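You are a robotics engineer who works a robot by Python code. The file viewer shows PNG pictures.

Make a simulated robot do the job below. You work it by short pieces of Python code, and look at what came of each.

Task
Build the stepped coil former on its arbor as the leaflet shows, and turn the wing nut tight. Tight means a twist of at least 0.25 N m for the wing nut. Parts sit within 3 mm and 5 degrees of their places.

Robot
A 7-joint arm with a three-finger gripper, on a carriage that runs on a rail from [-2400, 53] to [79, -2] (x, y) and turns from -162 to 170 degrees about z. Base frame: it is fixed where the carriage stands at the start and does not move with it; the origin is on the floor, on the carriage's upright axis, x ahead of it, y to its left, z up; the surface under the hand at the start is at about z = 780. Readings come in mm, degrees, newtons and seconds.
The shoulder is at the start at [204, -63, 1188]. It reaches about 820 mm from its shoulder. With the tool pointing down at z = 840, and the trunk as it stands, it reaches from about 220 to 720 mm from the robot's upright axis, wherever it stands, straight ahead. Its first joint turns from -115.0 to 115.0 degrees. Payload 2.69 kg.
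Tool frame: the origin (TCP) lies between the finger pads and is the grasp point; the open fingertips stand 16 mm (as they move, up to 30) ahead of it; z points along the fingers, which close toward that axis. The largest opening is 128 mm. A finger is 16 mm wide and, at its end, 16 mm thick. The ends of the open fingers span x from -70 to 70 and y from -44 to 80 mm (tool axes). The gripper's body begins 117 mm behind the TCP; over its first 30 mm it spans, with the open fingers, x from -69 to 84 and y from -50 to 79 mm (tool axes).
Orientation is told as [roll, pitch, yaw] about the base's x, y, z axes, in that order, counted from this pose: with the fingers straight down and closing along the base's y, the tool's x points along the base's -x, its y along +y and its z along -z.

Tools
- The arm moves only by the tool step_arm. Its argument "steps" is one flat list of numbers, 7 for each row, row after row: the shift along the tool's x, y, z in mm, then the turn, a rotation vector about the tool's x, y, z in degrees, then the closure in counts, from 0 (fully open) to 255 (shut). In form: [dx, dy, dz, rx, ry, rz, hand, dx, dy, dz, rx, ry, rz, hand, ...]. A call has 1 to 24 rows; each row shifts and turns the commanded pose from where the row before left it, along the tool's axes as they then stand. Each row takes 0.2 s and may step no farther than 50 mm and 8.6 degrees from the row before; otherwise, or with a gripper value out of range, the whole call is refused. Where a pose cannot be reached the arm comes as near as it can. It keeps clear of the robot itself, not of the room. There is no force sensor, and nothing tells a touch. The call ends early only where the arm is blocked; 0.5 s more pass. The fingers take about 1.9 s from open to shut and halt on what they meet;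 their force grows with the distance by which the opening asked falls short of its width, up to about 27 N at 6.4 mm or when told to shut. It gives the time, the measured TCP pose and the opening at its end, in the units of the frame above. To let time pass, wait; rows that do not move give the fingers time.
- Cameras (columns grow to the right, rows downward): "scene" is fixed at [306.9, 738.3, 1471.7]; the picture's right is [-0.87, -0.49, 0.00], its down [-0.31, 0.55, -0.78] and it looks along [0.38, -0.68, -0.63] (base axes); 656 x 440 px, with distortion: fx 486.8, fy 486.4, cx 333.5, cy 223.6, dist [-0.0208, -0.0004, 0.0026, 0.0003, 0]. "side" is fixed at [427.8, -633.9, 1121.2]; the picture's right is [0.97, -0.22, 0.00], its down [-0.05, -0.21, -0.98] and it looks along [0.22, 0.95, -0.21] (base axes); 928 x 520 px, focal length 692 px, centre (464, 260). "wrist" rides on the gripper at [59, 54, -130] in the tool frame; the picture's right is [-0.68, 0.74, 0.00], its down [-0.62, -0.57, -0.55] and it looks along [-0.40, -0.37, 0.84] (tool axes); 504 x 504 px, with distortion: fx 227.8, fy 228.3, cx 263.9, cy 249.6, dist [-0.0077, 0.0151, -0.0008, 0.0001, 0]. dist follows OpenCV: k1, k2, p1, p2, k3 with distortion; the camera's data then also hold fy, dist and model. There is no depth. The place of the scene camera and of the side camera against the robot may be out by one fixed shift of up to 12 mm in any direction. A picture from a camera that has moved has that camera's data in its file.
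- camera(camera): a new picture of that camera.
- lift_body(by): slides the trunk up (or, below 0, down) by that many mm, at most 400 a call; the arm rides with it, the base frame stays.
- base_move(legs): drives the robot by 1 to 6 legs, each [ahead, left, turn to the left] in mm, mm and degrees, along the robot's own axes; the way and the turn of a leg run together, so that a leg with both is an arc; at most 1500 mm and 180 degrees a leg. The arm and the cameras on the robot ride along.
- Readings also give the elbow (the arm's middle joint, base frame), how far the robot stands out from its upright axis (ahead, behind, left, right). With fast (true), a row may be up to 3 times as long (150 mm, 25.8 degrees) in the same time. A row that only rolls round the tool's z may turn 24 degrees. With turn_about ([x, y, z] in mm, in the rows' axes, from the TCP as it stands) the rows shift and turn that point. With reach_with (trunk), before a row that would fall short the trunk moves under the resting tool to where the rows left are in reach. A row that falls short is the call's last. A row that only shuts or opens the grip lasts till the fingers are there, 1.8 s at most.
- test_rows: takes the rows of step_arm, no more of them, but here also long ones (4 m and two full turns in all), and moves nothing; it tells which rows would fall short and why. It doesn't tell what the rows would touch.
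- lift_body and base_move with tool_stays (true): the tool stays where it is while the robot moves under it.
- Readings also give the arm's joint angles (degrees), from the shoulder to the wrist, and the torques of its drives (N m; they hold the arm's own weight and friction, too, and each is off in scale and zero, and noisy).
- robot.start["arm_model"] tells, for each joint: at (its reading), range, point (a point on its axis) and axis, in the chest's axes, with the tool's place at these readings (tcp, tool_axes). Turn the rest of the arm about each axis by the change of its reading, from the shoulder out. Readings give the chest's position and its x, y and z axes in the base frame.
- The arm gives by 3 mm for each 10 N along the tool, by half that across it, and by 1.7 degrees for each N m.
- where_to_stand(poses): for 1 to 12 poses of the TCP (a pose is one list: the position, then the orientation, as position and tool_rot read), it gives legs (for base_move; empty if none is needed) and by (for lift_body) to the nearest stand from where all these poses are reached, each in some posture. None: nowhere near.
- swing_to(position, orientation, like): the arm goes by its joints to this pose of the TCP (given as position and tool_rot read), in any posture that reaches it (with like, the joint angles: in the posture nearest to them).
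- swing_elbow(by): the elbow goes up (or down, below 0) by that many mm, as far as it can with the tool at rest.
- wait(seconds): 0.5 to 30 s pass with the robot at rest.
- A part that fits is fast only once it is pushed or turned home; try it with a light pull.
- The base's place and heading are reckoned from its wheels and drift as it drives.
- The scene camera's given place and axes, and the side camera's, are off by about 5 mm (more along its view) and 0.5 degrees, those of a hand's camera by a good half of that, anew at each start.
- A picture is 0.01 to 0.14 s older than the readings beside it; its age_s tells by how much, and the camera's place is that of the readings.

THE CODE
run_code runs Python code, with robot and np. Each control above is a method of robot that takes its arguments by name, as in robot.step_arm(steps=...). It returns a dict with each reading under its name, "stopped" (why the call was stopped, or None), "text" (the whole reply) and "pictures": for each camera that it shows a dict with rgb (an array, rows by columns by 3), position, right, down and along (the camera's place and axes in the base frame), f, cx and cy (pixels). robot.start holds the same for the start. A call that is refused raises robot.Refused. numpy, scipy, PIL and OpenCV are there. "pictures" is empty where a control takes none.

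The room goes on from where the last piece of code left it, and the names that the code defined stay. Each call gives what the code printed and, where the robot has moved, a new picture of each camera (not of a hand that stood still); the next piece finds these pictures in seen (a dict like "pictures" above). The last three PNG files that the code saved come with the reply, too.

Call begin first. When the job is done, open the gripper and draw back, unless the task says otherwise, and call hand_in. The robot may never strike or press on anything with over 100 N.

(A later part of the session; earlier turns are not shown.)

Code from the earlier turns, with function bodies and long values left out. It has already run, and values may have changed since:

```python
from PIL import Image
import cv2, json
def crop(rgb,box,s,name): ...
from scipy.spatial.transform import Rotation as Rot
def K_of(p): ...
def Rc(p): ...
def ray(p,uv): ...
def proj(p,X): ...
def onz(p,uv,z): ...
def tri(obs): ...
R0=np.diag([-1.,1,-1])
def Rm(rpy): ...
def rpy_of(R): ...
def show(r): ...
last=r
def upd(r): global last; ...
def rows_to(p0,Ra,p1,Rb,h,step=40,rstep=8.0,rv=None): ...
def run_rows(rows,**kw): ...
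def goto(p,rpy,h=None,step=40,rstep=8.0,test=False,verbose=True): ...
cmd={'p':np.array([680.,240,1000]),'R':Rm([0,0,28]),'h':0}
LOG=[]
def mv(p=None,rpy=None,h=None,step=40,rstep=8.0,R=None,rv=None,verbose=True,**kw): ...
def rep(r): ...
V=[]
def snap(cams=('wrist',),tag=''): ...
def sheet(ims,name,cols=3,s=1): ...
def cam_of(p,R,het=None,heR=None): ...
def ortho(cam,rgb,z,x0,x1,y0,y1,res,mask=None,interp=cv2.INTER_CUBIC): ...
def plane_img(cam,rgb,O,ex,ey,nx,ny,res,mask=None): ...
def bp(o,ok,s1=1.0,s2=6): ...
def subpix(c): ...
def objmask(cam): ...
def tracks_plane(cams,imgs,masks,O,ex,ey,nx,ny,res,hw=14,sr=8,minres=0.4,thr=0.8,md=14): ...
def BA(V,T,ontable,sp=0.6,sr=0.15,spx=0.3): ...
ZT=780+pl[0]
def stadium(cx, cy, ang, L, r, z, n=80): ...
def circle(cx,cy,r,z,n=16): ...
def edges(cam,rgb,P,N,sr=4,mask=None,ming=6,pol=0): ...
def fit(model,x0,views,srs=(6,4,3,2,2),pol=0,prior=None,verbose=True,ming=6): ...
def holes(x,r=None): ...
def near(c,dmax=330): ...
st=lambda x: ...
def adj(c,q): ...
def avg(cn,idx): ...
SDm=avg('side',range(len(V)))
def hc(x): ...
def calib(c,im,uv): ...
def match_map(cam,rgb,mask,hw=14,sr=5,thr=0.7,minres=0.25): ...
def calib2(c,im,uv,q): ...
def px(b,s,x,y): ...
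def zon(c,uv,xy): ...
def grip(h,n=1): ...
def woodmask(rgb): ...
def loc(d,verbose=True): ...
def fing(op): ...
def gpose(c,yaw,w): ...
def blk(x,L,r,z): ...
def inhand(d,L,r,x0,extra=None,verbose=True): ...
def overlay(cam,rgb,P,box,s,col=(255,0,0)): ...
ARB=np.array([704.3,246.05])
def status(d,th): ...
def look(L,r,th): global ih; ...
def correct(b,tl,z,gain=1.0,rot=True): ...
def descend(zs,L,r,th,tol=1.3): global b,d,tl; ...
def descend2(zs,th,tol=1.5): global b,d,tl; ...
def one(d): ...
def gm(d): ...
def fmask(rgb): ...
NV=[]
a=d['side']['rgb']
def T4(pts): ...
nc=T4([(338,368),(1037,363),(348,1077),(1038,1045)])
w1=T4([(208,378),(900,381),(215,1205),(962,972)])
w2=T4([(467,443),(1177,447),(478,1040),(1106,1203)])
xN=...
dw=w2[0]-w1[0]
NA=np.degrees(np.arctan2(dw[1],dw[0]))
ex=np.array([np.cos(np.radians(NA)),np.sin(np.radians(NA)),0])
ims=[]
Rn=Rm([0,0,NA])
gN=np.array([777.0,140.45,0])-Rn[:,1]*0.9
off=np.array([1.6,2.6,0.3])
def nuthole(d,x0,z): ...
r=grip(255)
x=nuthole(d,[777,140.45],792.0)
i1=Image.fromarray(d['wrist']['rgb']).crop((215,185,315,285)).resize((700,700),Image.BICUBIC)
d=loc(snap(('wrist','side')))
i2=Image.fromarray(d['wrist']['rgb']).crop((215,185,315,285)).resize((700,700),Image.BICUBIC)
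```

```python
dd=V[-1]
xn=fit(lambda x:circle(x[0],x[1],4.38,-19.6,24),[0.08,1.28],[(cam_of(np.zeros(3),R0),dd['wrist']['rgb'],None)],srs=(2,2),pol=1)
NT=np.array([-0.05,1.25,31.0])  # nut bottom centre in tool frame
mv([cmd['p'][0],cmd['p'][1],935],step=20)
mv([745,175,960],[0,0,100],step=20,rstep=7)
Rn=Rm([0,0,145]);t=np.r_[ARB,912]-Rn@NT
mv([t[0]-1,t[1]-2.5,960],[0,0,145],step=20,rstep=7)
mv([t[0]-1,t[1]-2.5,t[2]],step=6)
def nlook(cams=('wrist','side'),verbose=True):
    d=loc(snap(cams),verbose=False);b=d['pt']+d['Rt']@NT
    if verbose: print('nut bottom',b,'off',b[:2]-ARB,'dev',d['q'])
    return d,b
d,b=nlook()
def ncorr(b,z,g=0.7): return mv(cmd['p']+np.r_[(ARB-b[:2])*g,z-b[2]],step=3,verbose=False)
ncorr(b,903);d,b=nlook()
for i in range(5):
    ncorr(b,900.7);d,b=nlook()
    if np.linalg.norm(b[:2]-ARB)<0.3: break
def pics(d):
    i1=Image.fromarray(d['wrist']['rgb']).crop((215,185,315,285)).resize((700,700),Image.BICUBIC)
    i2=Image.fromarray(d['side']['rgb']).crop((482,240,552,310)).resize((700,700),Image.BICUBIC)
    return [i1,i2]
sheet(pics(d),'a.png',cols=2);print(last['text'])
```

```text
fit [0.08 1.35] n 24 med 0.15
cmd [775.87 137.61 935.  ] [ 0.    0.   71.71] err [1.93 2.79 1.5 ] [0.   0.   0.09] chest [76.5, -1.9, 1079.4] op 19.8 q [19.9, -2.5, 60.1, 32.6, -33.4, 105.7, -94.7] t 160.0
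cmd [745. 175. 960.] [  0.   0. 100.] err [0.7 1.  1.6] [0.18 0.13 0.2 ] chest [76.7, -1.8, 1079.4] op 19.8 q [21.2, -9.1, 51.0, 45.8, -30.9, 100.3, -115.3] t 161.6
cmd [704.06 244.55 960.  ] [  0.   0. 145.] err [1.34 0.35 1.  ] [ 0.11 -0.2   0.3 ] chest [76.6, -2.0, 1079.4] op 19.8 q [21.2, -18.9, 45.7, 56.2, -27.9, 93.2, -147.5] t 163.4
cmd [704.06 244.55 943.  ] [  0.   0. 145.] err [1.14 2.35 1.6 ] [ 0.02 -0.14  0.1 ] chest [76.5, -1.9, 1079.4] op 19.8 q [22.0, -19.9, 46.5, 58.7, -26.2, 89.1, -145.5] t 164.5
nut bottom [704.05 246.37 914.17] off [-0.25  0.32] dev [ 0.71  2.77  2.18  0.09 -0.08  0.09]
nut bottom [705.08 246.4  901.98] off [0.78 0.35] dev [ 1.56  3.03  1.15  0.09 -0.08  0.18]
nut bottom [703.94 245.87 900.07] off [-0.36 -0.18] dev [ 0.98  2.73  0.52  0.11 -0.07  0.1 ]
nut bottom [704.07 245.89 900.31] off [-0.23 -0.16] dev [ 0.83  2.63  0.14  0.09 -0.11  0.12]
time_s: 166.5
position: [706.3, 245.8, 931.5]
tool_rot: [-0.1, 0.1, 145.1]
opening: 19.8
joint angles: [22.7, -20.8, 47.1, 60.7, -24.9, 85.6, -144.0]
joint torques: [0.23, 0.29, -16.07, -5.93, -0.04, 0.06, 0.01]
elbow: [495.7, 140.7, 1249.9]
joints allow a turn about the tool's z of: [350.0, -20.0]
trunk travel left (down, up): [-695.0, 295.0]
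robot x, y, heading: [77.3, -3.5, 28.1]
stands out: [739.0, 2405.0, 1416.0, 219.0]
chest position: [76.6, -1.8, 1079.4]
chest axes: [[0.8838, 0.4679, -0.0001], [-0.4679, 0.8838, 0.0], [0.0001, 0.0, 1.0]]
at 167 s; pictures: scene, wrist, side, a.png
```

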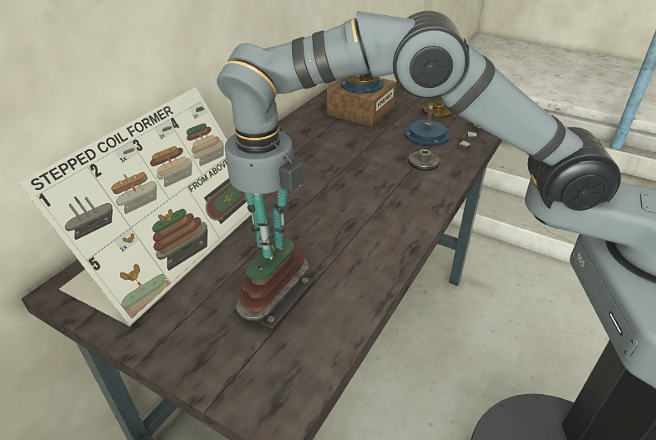

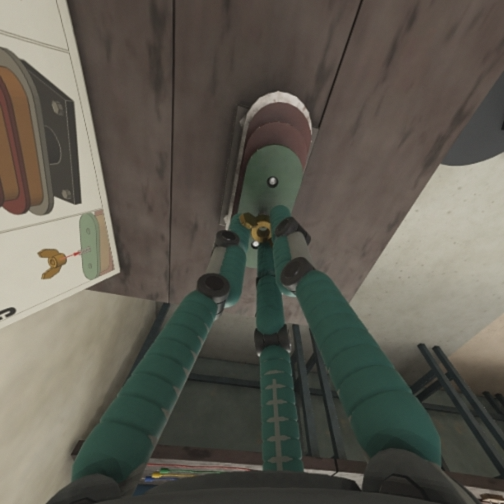

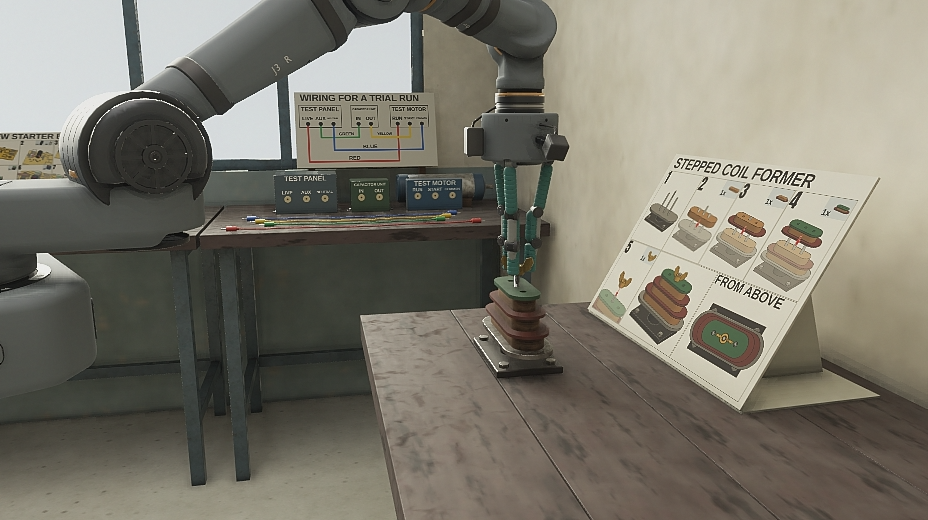

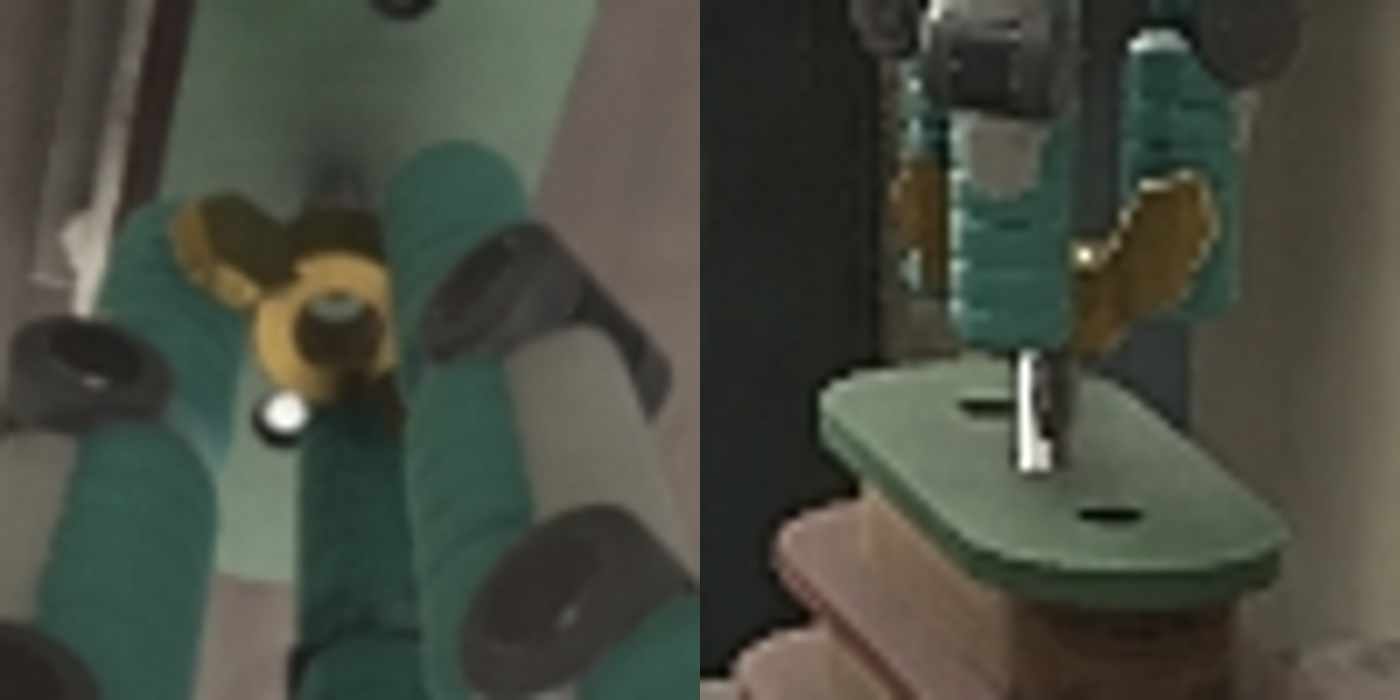

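```python
z0=cmd['p'][2]-b[2]
def nin(d):
    return fit(lambda x:circle(x[0],x[1],4.38,-19.6,24),[0.08,1.28],[(cam_of(np.zeros(3),R0),d['wrist']['rgb'],None)],srs=(2,2),pol=1,verbose=False)
for i in range(5):
    r=mv(cmd['p']+np.r_[(ARB-b[:2])*0.4,-1.5],verbose=False);d,b=nlook()
    lag=b[2]-(cmd['p'][2]-z0);print('  lag',round(lag,2),r['joint torques'],nin(d),r['opening'])
    if lag>1.8: break
sheet(pics(d),'a.png',cols=2)
```

```text
nut bottom [705.09 246.43 899.14] off [0.79 0.38] dev [ 1.78  3.12  0.46  0.07 -0.07  0.14]
  lag 0.32 [0.37, -0.44, -16.71, -5.11, 0.02, -0.07, 0.1] [-0.59  1.02] 19.8
nut bottom [704.35 246.14 898.03] off [0.05 0.09] dev [ 1.35  2.96  0.85  0.12 -0.08  0.12]
  lag 0.71 [-0.31, 0.15, -15.88, -5.94, -0.05, 0.0, -0.01] [-0.53  1.03] 19.8
nut bottom [704.25 246.1  896.88] off [-0.05  0.05] dev [ 1.26  2.96  1.2   0.11 -0.09  0.12]
  lag 1.06 [0.37, -0.23, -16.2, -5.91, -0.04, -0.08, 0.0] [-0.49  0.89] 19.8
nut bottom [704.3  245.98 894.7 ] off [-0.   -0.07] dev [ 1.28  2.85  0.52  0.13 -0.11  0.12]
  lag 0.38 [0.2, -0.21, -15.91, -5.98, -0.02, -0.01, 0.02] [-0.29  0.86] 19.8
nut bottom [704.2  246.12 893.46] off [-0.1   0.07] dev [ 1.19  2.98  0.78  0.09 -0.09  0.14]
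  lag 0.65 [0.41, -0.61, -16.4, -5.25, 0.07, -0.14, 0.05] [-0.41  0.87] 19.8
at 169 s; pictures: scene, wrist, side, a.png
```

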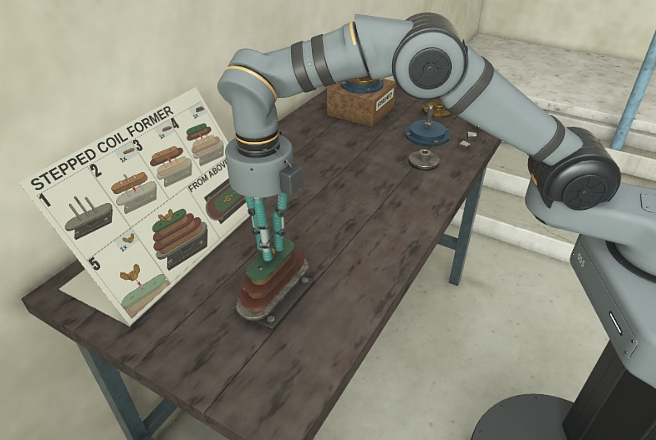

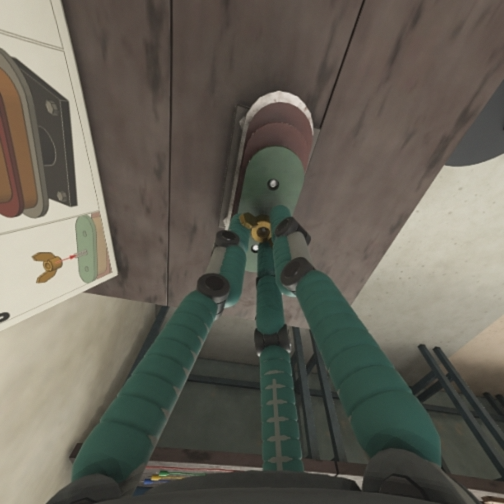

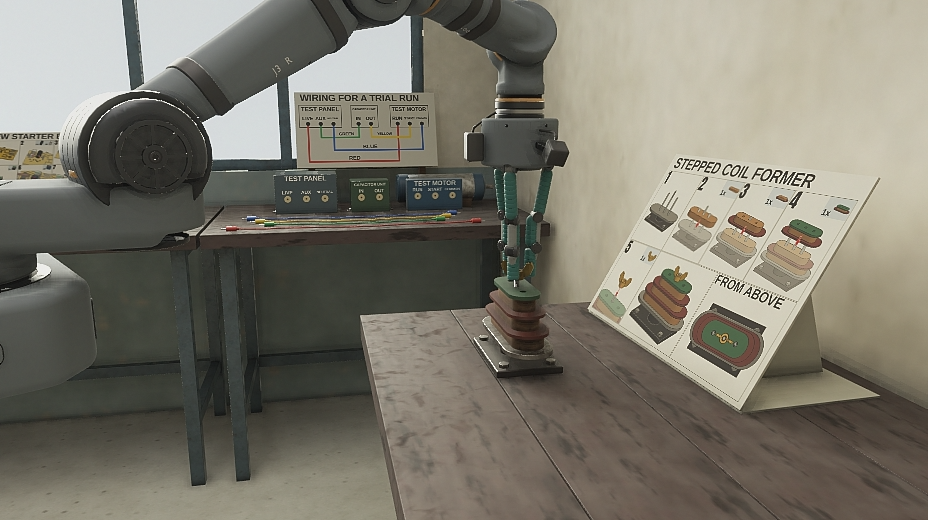

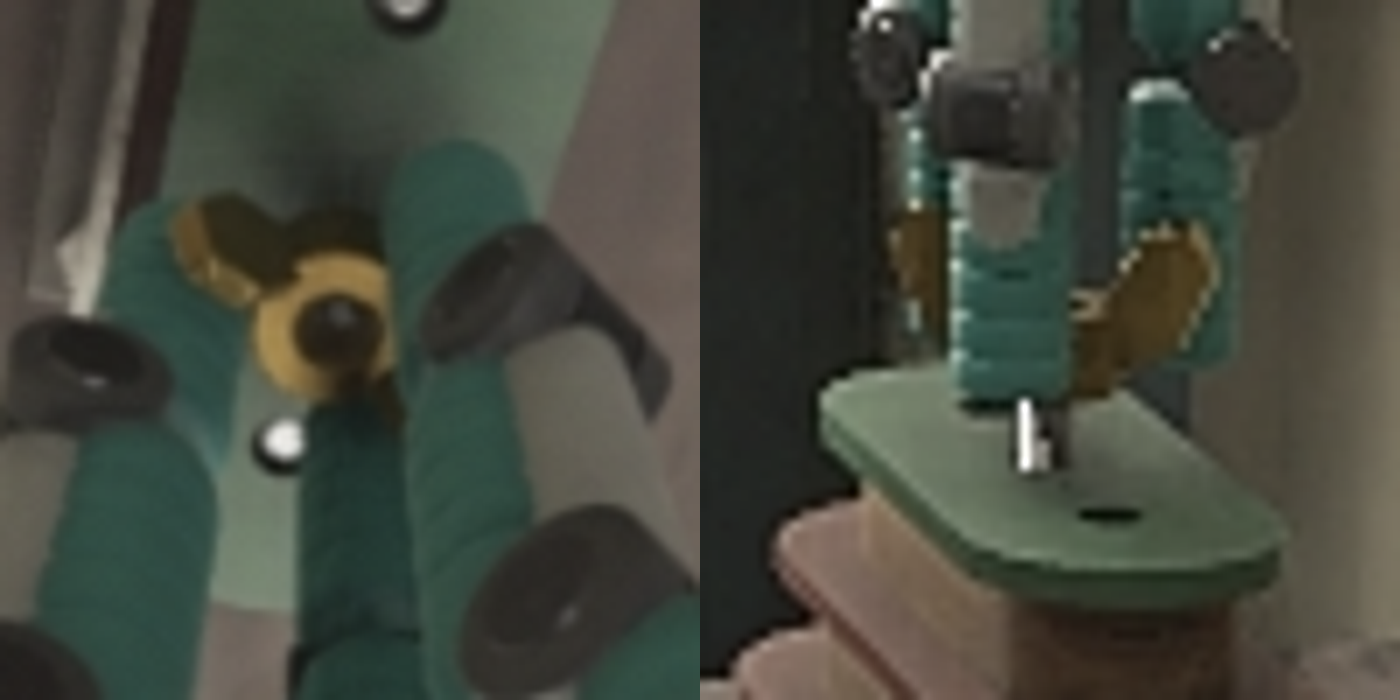

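```python
for i in range(8):
    r=mv(cmd['p']+np.r_[(ARB-b[:2])*0.3,-1.0],verbose=False);d,b=nlook()
    lag=b[2]-(cmd['p'][2]-z0);print('  lag',round(lag,2),r['joint torques'],nin(d),r['opening'])
    if lag>2.0 or r['joint torques'][2]>-13: break
sheet(pics(d),'a.png',cols=2)
```

```text
nut bottom [704.42 245.47 892.41] off [ 0.12 -0.58] dev [ 1.39  2.33  0.73  0.13 -0.06  0.13]
  lag 0.59 [0.72, 0.4, -16.07, -6.07, -0.1, -0.04, 0.04] [-0.47  1.04] 19.8
nut bottom [704.55 245.79 891.21] off [ 0.25 -0.26] dev [1.63 2.52 0.53 0.07 0.05 0.11]
  lag 0.4 [-0.17, 0.39, -16.19, -6.4, -0.22, -0.44, 0.01] [-0.47  0.97] 19.8
nut bottom [704.14 245.83 890.06] off [-0.16 -0.22] dev [ 1.19  2.49  0.38  0.05 -0.13  0.13]
  lag 0.25 [0.2, 0.5, -16.33, -6.32, -0.24, -0.14, 0.03] [-0.51  0.98] 19.8
nut bottom [703.87 245.91 888.57] off [-0.43 -0.14] dev [ 0.93  2.53 -0.11 -0.01 -0.01  0.17]
  lag -0.25 [0.66, 0.11, -17.08, -5.86, 0.06, -0.43, 0.05] [-0.63  0.83] 20.5
nut bottom [703.82 245.83 888.49] off [-0.48 -0.22] dev [ 0.79  2.42  0.81 -0.02  0.04  0.11]
  lag 0.68 [0.17, 0.49, -16.67, -6.17, -0.06, -0.47, 0.05] [-0.62  1.06] 20.5
nut bottom [703.82 245.85 888.5 ] off [-0.48 -0.2 ] dev [ 0.62  2.37  1.82 -0.03 -0.01  0.14]
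  lag 1.69 [0.38, -0.2, -14.52, -5.2, 0.02, 0.01, 0.06] [-0.68  1.1 ] 20.5
nut bottom [703.87 245.83 888.51] off [-0.43 -0.22] dev [ 0.55  2.28  2.83 -0.01  0.04  0.12]
  lag 2.69 [-0.49, 0.42, -14.08, -5.16, 0.0, -0.36, 0.0] [-0.6   1.13] 20.5
at 172 s; pictures: scene, wrist, side, a.png
```

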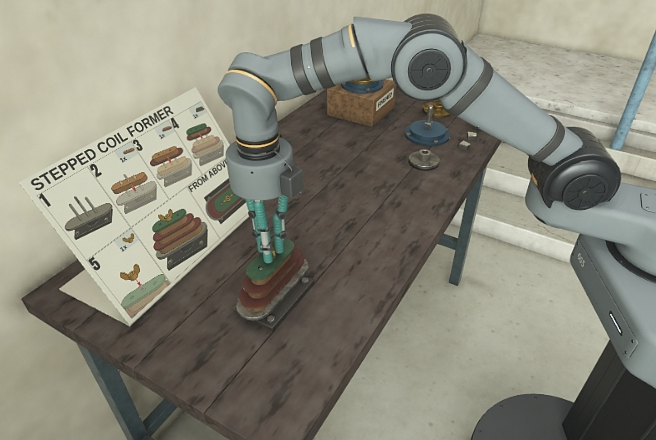

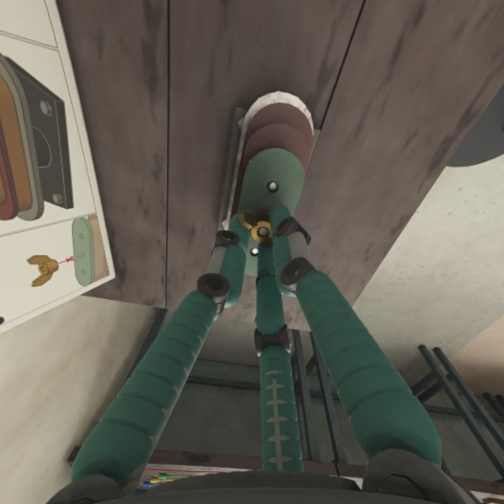

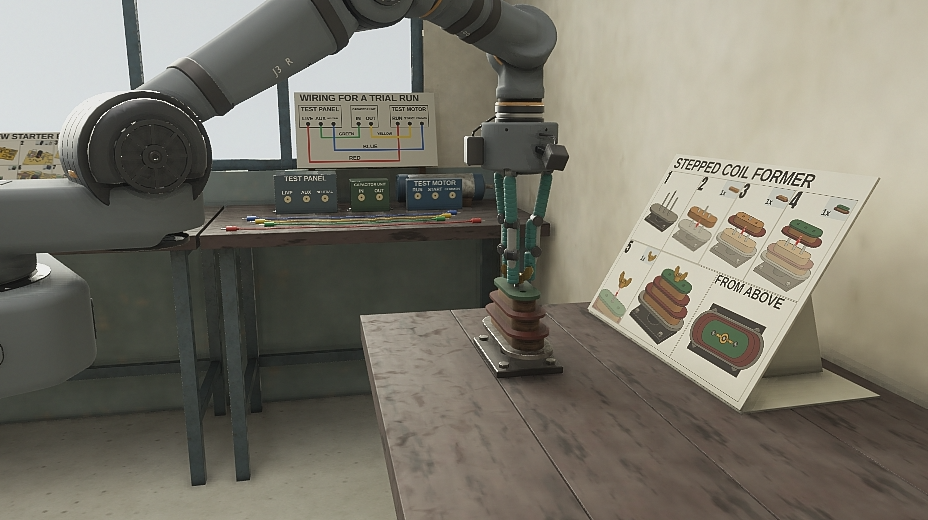

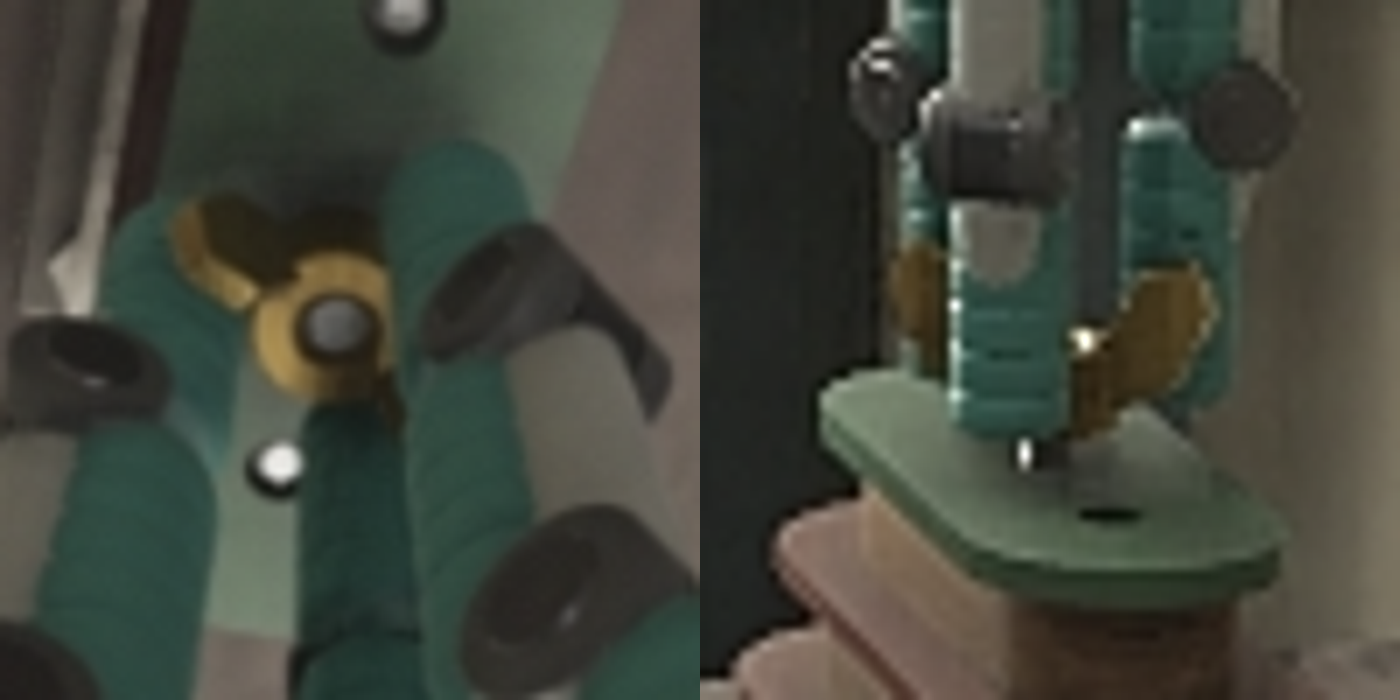

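```python
def turn(dyaw,dp=(0,0,0),h=None,rs=8.0):
    h=cmd['h'] if h is None else h
    n=int(np.ceil(abs(dyaw)/rs));c0=cmd['p']+cmd['R']@NT;p=cmd['p'].copy();R=cmd['R'].copy();rows=[]
    for i in range(1,n+1):
        R1=Rot.from_euler('z',dyaw*i/n,degrees=True).as_matrix()@cmd['R'];p1=c0+np.array(dp)*i/n-R1@NT
        rows.append([*(R.T@(p1-p)),*Rot.from_matrix(R.T@R1).as_rotvec(degrees=True),h]);p,R=p1,R1
    r=run_rows(rows);cmd.update(p=p,R=R,h=h);LOG.append((p.copy(),R.copy(),h,r));return r
def yaw(): return rpy_of(cmd['R'])[2]
def tstep(dyaw,dz,g=0.3):
    global d,b
    r=turn(dyaw,np.r_[(ARB-b[:2])*g,dz]);d,b=nlook(verbose=False)
    print('yaw %.0f'%yaw(),'nut',b,'dev',d['q'],'tq',r['joint torques'],'op',r['opening'],'j7',r['joint angles'][6],r['stopped'])
    return r
I=[]
for i in range(6):
    r=tstep(-48,-0.1);I+=pics(d)
    if abs(r['joint torques'][6])>0.3: break
sheet(I,'a.png',cols=4,s=0.5)
```

```text
yaw 97 nut [704.03 246.21 888.27] dev [0.63 2.59 2.69 0.02 0.13 0.3 ] tq [0.67, 0.61, -15.05, -5.33, -0.19, -0.77, 0.07] op 20.5 j7 -96.0 None
yaw 49 nut [704.42 246.25 888.28] dev [0.98 2.53 2.79 0.29 0.19 0.49] tq [0.47, 0.89, -15.35, -5.37, -0.35, -0.84, 0.12] op 20.5 j7 -49.1 None
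yaw 1 nut [704.93 246.15 887.99] dev [ 1.38  2.43  2.6   0.4  -0.09  0.4 ] tq [-0.2, 0.32, -14.59, -4.71, 0.13, -0.16, 0.08] op 20.5 j7 -1.8 None
yaw -47 nut [704.78 245.84 887.73] dev [ 1.27  2.22  2.43  0.25 -0.35  0.32] tq [0.14, 0.17, -14.14, -4.95, 0.05, 0.29, 0.07] op 20.5 j7 44.8 None
yaw -95 nut [704.53 245.49 887.74] dev [ 1.19  1.96  2.55 -0.05 -0.3   0.18] tq [-0.76, -0.4, -14.74, -4.32, 0.59, 0.14, 0.06] op 20.5 j7 91.0 None
yaw -143 nut [704.06 245.23 887.71] dev [ 0.76  1.54  2.63 -0.05 -0.34  0.37] tq [-1.23, -0.56, -14.46, -4.43, 0.68, 0.41, 0.12] op 20.5 j7 137.3 None
at 181 s; pictures: scene, wrist, side, a.png
```

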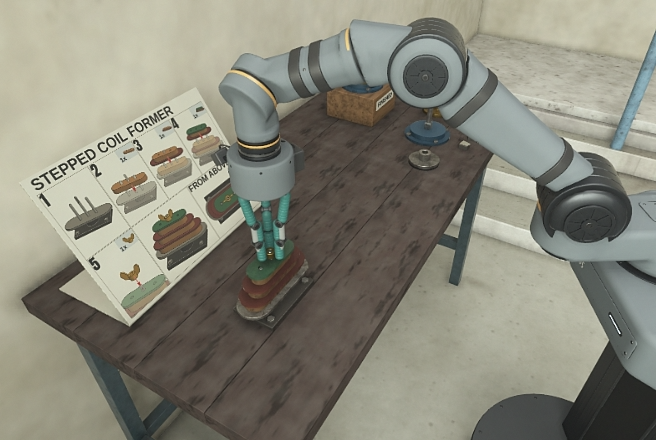

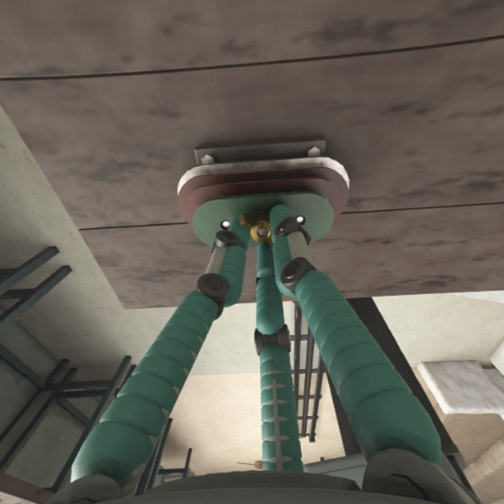

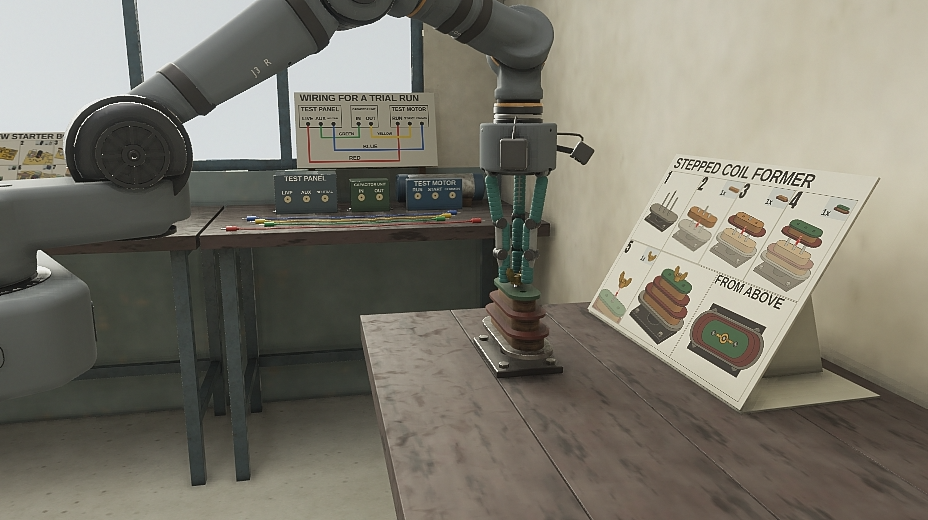

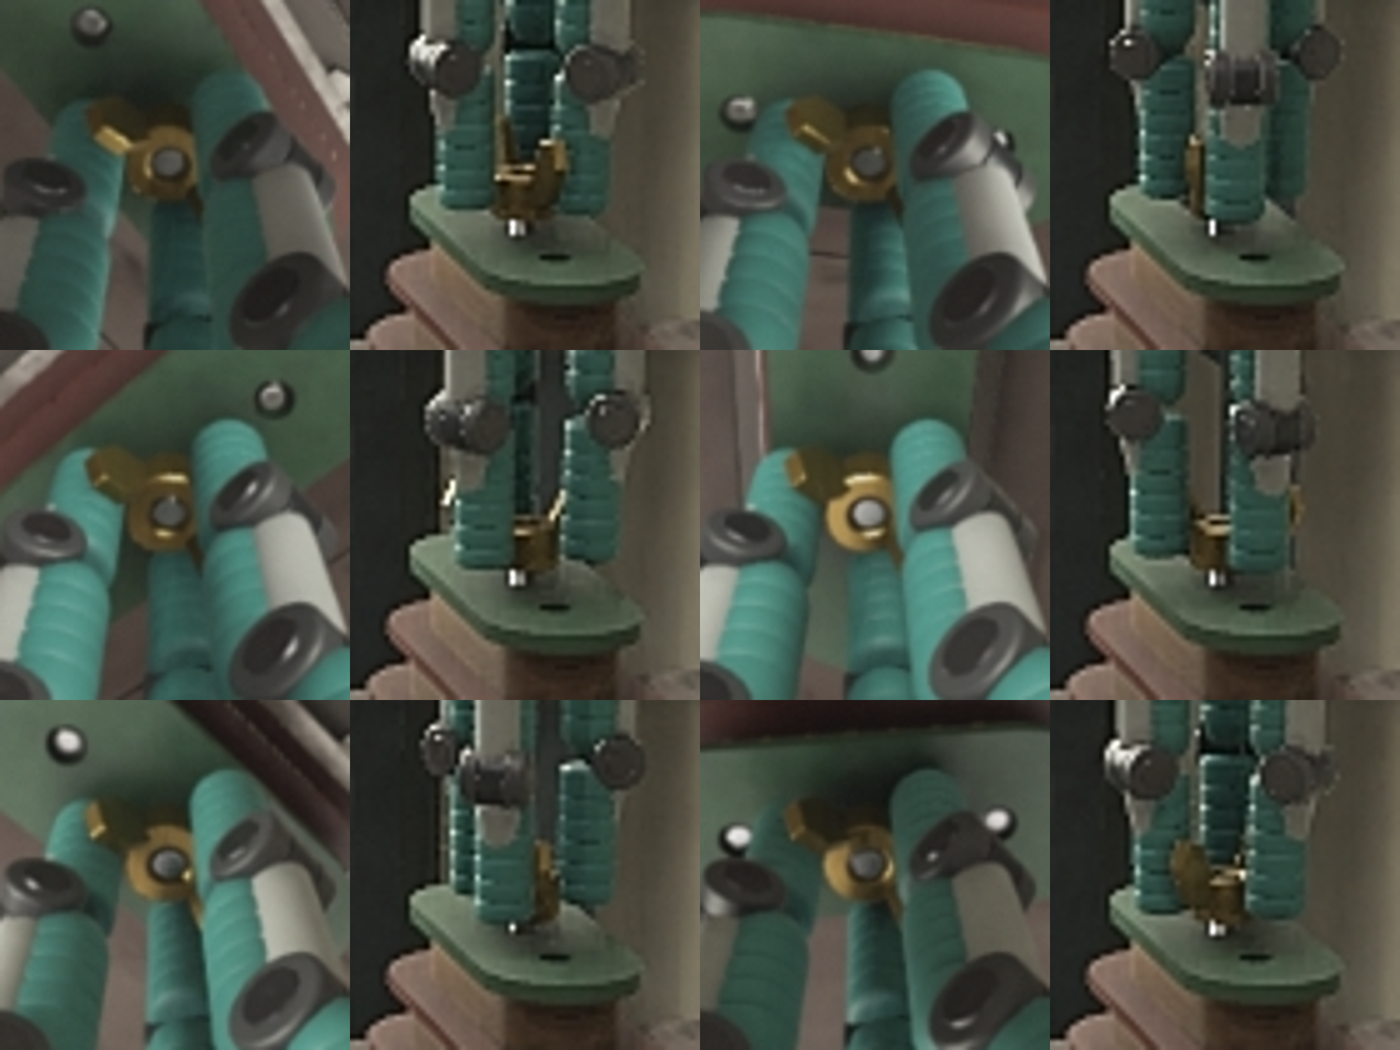

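```python
for dz in (2.0,1.5,1.0):
    r=mv(cmd['p']+[0,0,dz],verbose=False);d,b=nlook();print(r['joint torques'],nin(d))
r=mv(cmd['p']+[0,0,-2.3],verbose=False);d,b=nlook();print(r['joint torques'])
```

```text
nut bottom [704.09 245.25 887.69] off [-0.21 -0.8 ] dev [ 0.82  1.54  0.61 -0.02 -0.29  0.12]
[-1.03, -0.91, -17.05, -5.74, 0.8, 0.48, 0.02] [-0.34  0.41]
nut bottom [704.14 245.15 887.76] off [-0.16 -0.9 ] dev [ 0.91  1.41 -0.83  0.04 -0.23  0.14]
[-1.13, -1.06, -18.63, -6.14, 0.8, 0.25, -0.01] [-0.45  0.57]
nut bottom [704.14 245.2  887.75] off [-0.16 -0.85] dev [ 0.92  1.47 -1.84  0.03 -0.2   0.16]
[-1.51, -1.58, -19.56, -6.97, 0.98, 0.21, -0.01] [-0.41  0.42]
nut bottom [704.16 245.2  887.7 ] off [-0.14 -0.85] dev [ 0.95  1.46  0.41  0.05 -0.19  0.18]
[-1.68, -0.83, -16.87, -5.98, 0.9, 0.16, 0.05]
at 183 s; pictures: scene, wrist, side
```

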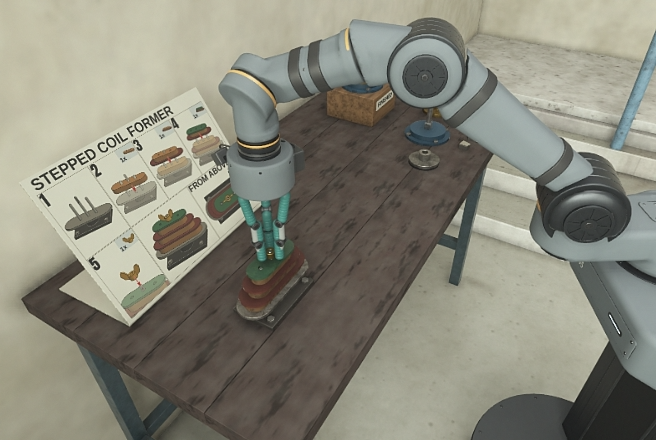

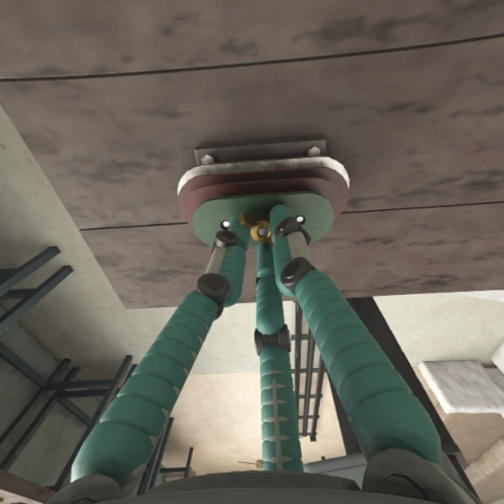

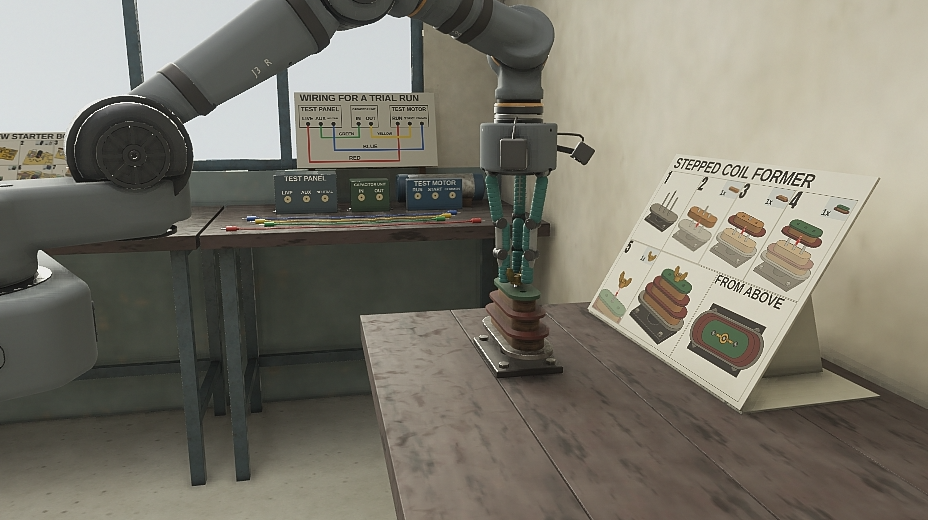

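```python
NT=np.array([0.2,0.8,31.0]);AX=np.array([704.3,245.9])
def backturn(ang=180):
    global d,b
    grip(135);mv(cmd['p']+[0,0,4],verbose=False)
    turn(ang);d,b=nlook(verbose=False)
    x=fit(lambda x:circle(AX[0]+x[0],AX[1]+x[1],9.3,x[2],32),[0,0,NZ+11.4],one(d),srs=(3,2),pol=-1,prior=np.array([.1,.1,2]),verbose=False)
    print('open: yaw %.0f'%yaw(),b,'dev',d['q'],'hub top',x,'tq7',last['joint torques'][6])
    return x
NZ=887.7
x=backturn()
def wings(z,a):
    ex=np.array([np.cos(np.radians(a)),np.sin(np.radians(a)),0]);c=np.r_[AX,z]
    return np.vstack([c+ex*s+[0,0,24.7] for s in(-19,-17,-15,15,17,19)]+[circle(*AX,9.3,z+11.4,16)[0]])
Image.fromarray(overlay(d['cam'],d['wrist']['rgb'],wings(NZ,yaw()),(215,175,315,275),7)).save('a.png');crop(d['side']['rgb'],(482,240,552,310),10,'b.png')
```

```text
open: yaw 37 [704.22 245.41 892.89] dev [ 1.12  1.23  1.61 -0.07 -0.12  0.42] hub top [ -0.     0.11 900.03] tq7 0.13
at 190 s; pictures: scene, wrist, side, a.png, b.png
```

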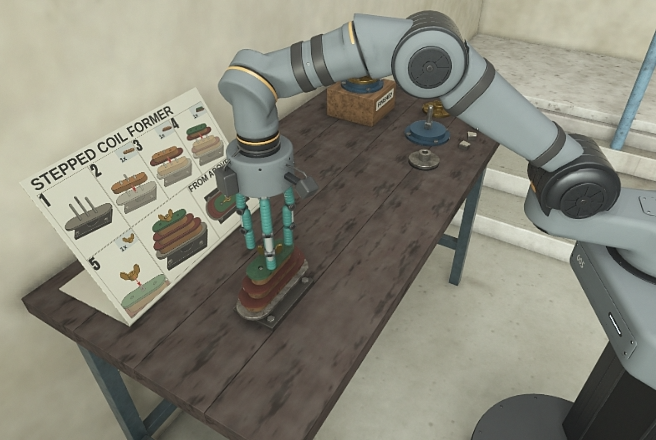

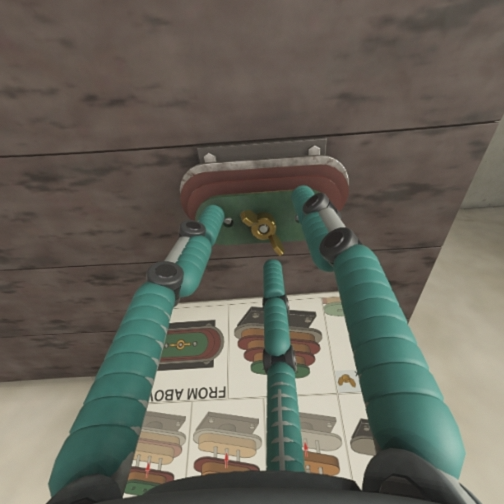

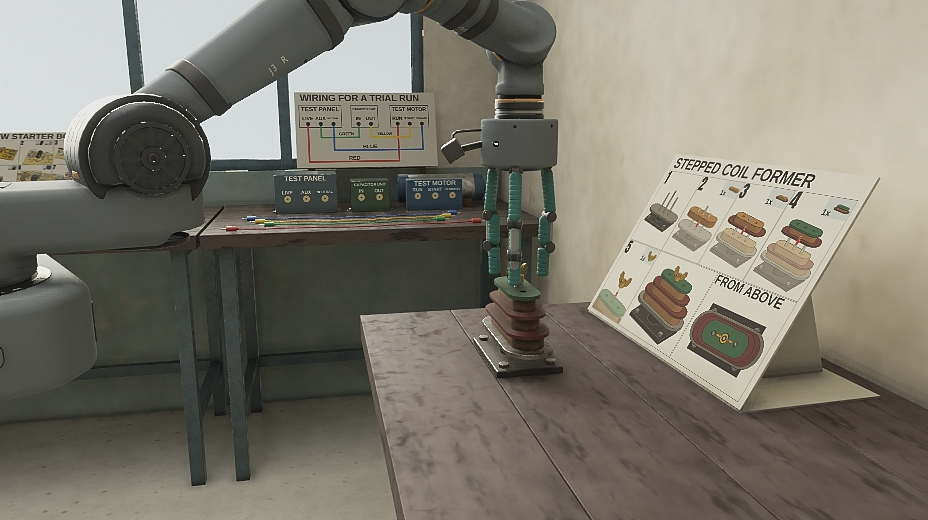

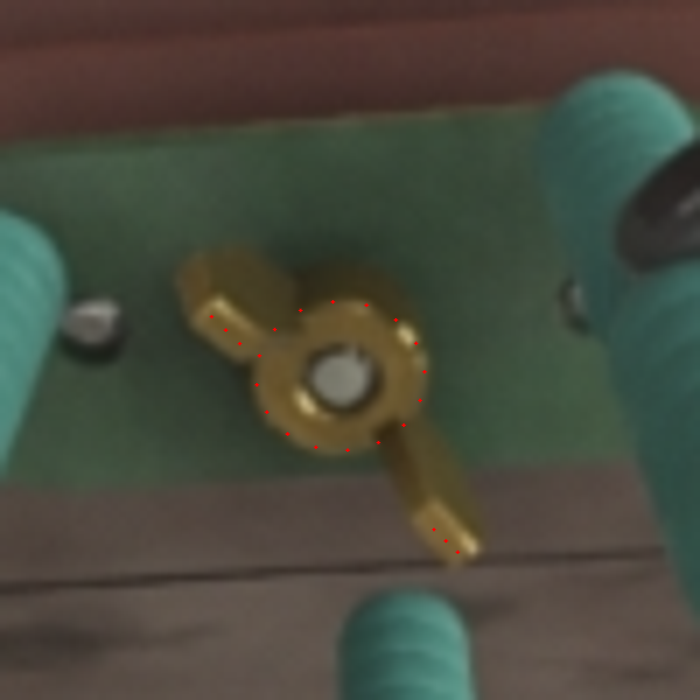

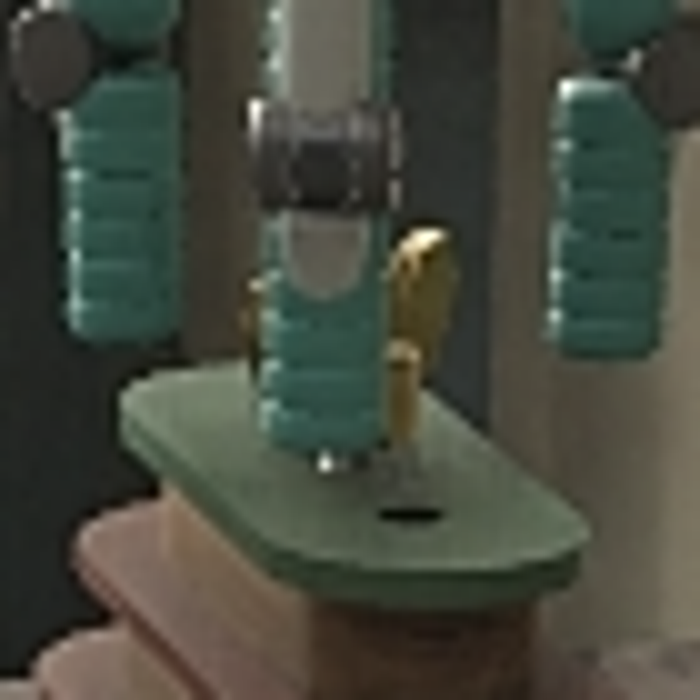

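```python
ARB0=ARB.copy();ARB=AX.copy()
def regrip():
    global d,b
    ncorr(b,NZ+1.3,0.8);d,b=nlook(verbose=False)
    if np.linalg.norm(b[:2]-AX)>0.6 or abs(b[2]-NZ-1.3)>0.8: ncorr(b,NZ+1.3,0.7);d,b=nlook(verbose=False)
    grip(205);r=grip(255);d,b=nlook(verbose=False);print('grip',b,'dev',d['q'],r['opening'],r['joint torques'])
def stroke(total=180,st=30,lim=0.22):
    global NZ,d,b
    zs=b[2];T=[]
    for i in range(int(round(total/st))):
        r=turn(-st,[0,0,-1.25*st/360]);NZ-=1.25*st/360;T.append(r['joint torques'][6])
        if r['joint torques'][6]>lim or r['stopped']: print('torque up',T,yaw());d,b=nlook();return False
    d,b=nlook(verbose=False);print('stroke: sank',round(zs-b[2],2),b,'NZ',round(NZ,2),'tq7',T,r['joint torques'],r['opening'])
    return True
for k in range(3):
    regrip()
    if not stroke(): break
    x=backturn()
Image.fromarray(overlay(d['cam'],d['wrist']['rgb'],wings(NZ,yaw()),(215,175,315,275),7)).save('a.png');crop(V[-2]['side']['rgb'],(482,240,552,310),10,'b.png')
```

```text
grip [704.05 245.19 888.85] dev [ 0.55  1.    1.47 -0.02  0.03  0.17] 20.3 [0.25, 0.0, -15.97, -6.12, 0.24, -0.08, 0.01]
stroke: sank 0.4 [704.83 246.36 888.45] NZ 887.08 tq7 [0.16, 0.12, 0.12, 0.15, 0.1, 0.12] [0.6, 0.54, -15.96, -4.68, -0.12, 0.43, 0.12] 19.9
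open: yaw 37 [704.47 245.39 892.73] dev [ 1.03  1.25  1.97 -0.13  0.13  0.56] hub top [ -0.02   0.04 899.23] tq7 0.12
grip [704.62 245.64 888.04] dev [ 1.34  1.09  1.64 -0.11  0.15  0.33] 20.1 [-0.95, -1.1, -15.85, -5.79, 0.52, 0.36, -0.03]
stroke: sank 0.44 [704.03 245.91 887.6 ] NZ 886.45 tq7 [0.13, 0.05, 0.1, 0.1, 0.09, 0.14] [-1.78, -1.41, -16.62, -6.44, 0.72, 0.28, 0.14] 20.1
open: yaw 37 [703.67 245.52 892.31] dev [0.31 0.87 2.53 0.07 0.02 0.41] hub top [ -0.03   0.05 898.55] tq7 0.08
grip [704.75 245.79 887.29] dev [0.95 0.82 2.08 0.1  0.14 0.29] 20.3 [-0.42, -0.58, -15.72, -5.82, 0.42, 0.16, 0.01]
stroke: sank 0.54 [703.95 245.8  886.75] NZ 885.83 tq7 [0.11, 0.18, 0.11, 0.1, 0.15, 0.12] [-2.25, -1.31, -18.45, -7.93, 0.78, -0.35, 0.12] 20.3
open: yaw 37 [704.6  246.22 891.91] dev [ 0.62  1.18  3.32  0.23 -0.19  0.47] hub top [ -0.02   0.25 897.87] tq7 -0.01
at 237 s; pictures: scene, wrist, side, a.png, b.png
```

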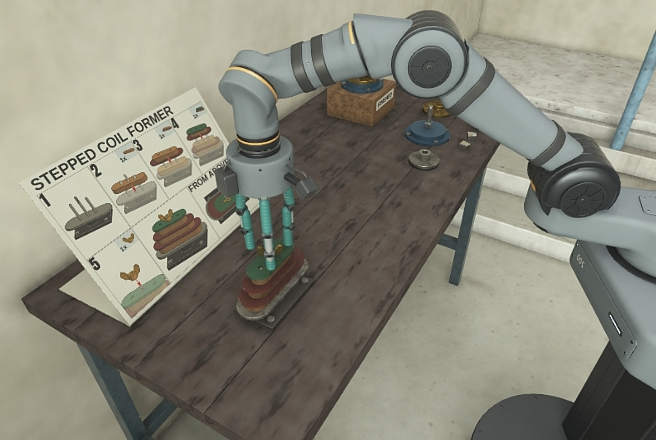

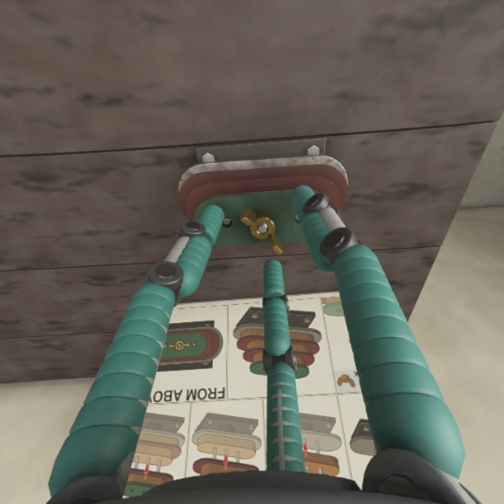

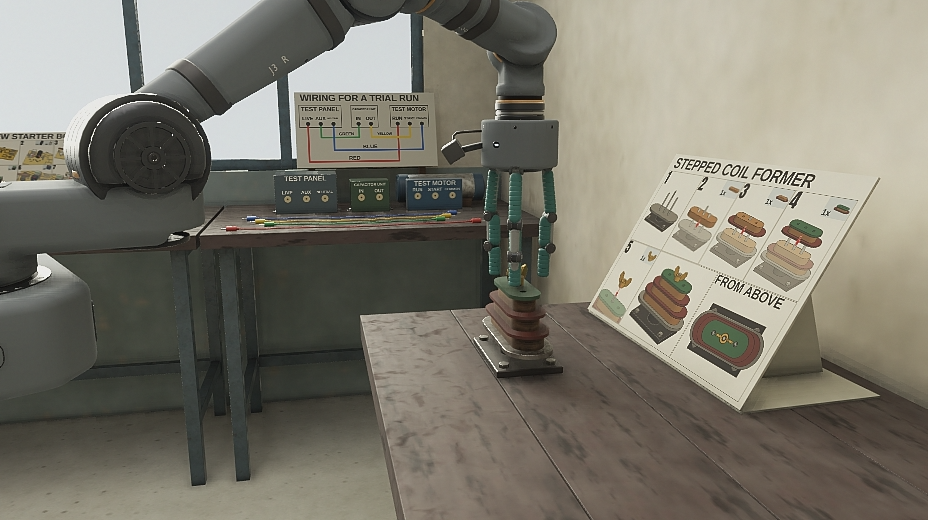

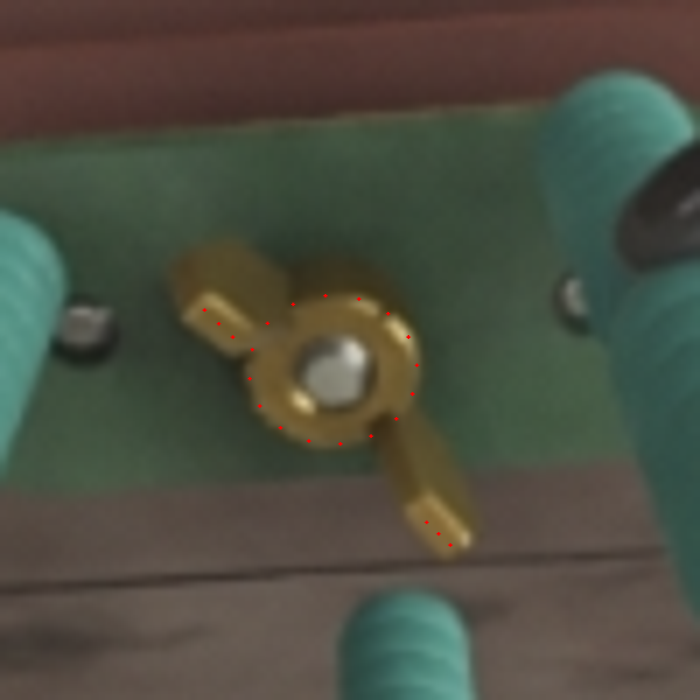

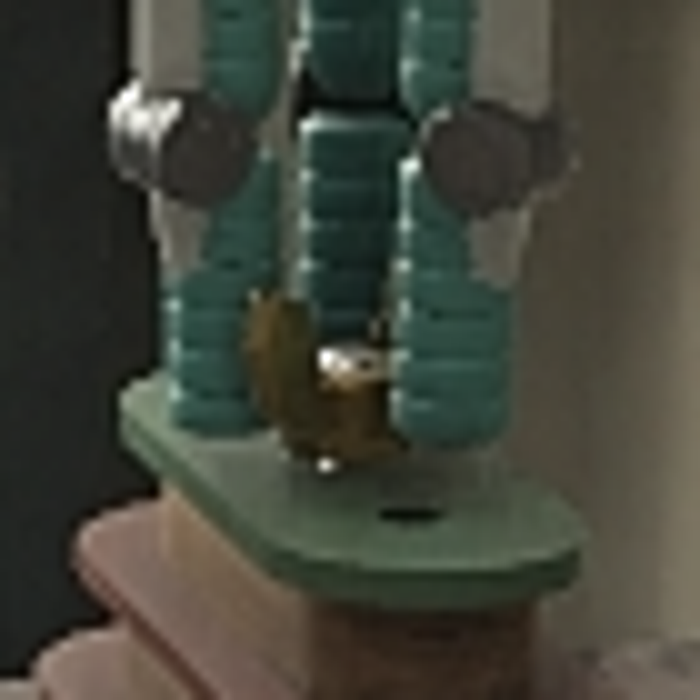

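```python
done=False
for k,stp in enumerate((10,5,5,5,5)):
    regrip()
    if not stroke(180,stp,0.24): done=True;break
    x=backturn()
print(done);sheet(pics(d),'a.png',cols=2)
```

```text
grip [704.16 245.34 886.83] dev [ 0.95  0.7   2.52  0.27 -0.01  0.29] 20.7 [-0.25, -0.73, -16.22, -6.12, 0.39, -0.15, -0.01]
stroke: sank 0.22 [704.85 246.41 886.61] NZ 885.2 tq7 [0.05, 0.15, 0.18, 0.06, 0.09, 0.1, 0.15, 0.14, 0.14, 0.08, 0.15, 0.12, 0.07, 0.1, 0.1, 0.14, 0.16, 0.1] [-1.09, -0.7, -16.58, -5.36, 0.68, 0.78, 0.1] 20.7
open: yaw 37 [702.83 246.54 891.39] dev [-0.3   2.01  3.7   0.08  0.13  0.69] hub top [ -0.03   0.05 897.22] tq7 0.08
grip [703.96 245.11 887.34] dev [-0.31  1.11  4.53  0.04  0.2   0.47] 20.4 [-0.78, -0.92, -15.72, -5.95, 0.5, 0.19, 0.08]
stroke: sank 0.64 [705.01 246.61 886.7 ] NZ 884.58 tq7 [0.11, 0.13, 0.14, 0.09, 0.06, 0.11, 0.11, 0.12, 0.07, 0.11, 0.1, 0.05, 0.08, 0.09, 0.11, 0.12, 0.15, 0.1, 0.16, 0.13, 0.14, 0.08, 0.14, 0.14, 0.11, 0.09, 0.16, 0.11, 0.1, 0.12, 0.06, 0.1, 0.13, 0.17, 0.19, 0.08] [-0.24, -0.11, -15.7, -4.1, 0.19, 0.67, 0.08] 20.0
open: yaw 37 [703.84 247.   890.59] dev [-0.6   2.99  4.41  0.07 -0.12  0.93] hub top [ -0.03   0.01 896.84] tq7 0.09
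grip [703.71 244.85 885.37] dev [-0.93  1.81  4.83  0.15 -0.05  0.71] 19.7 [-0.22, -0.49, -15.83, -6.0, 0.4, 0.16, 0.08]
stroke: sank 0.51 [705.04 246.66 884.85] NZ 883.95 tq7 [0.1, 0.09, 0.12, 0.08, 0.12, 0.14, 0.14, 0.15, 0.13, 0.1, 0.11, 0.12, 0.09, 0.14, 0.1, 0.11, 0.14, 0.07, 0.12, 0.13, 0.13, 0.11, 0.12, 0.07, 0.11, 0.15, 0.14, 0.14, 0.16, 0.15, 0.11, 0.11, 0.11, 0.11, 0.12, 0.12] [-0.04, 0.07, -16.86, -4.76, 0.08, 0.86, 0.12] 19.7
open: yaw 37 [703.28 245.62 888.68] dev [-1.45  2.66  4.77  0.   -0.21  0.91] hub top [ -0.04   0.02 895.97] tq7 0.1
grip [704.79 245.79 885.18] dev [-0.54  2.    4.84  0.07 -0.14  0.69] 20.4 [-0.38, -0.71, -15.49, -5.5, 0.43, 0.34, 0.03]
torque up [0.12, 0.03, 0.14, 0.15, 0.1, 0.06, 0.16, 0.12, 0.15, 0.19, 0.2, 0.19, 0.21, 0.21, 0.23, 0.25] -43.00000000000003
nut bottom [704.4  245.54 884.78] off [ 0.1  -0.36] dev [-1.03  1.77  4.71  0.   -0.34  1.32]
True
at 329 s; pictures: scene, wrist, side, a.png
```

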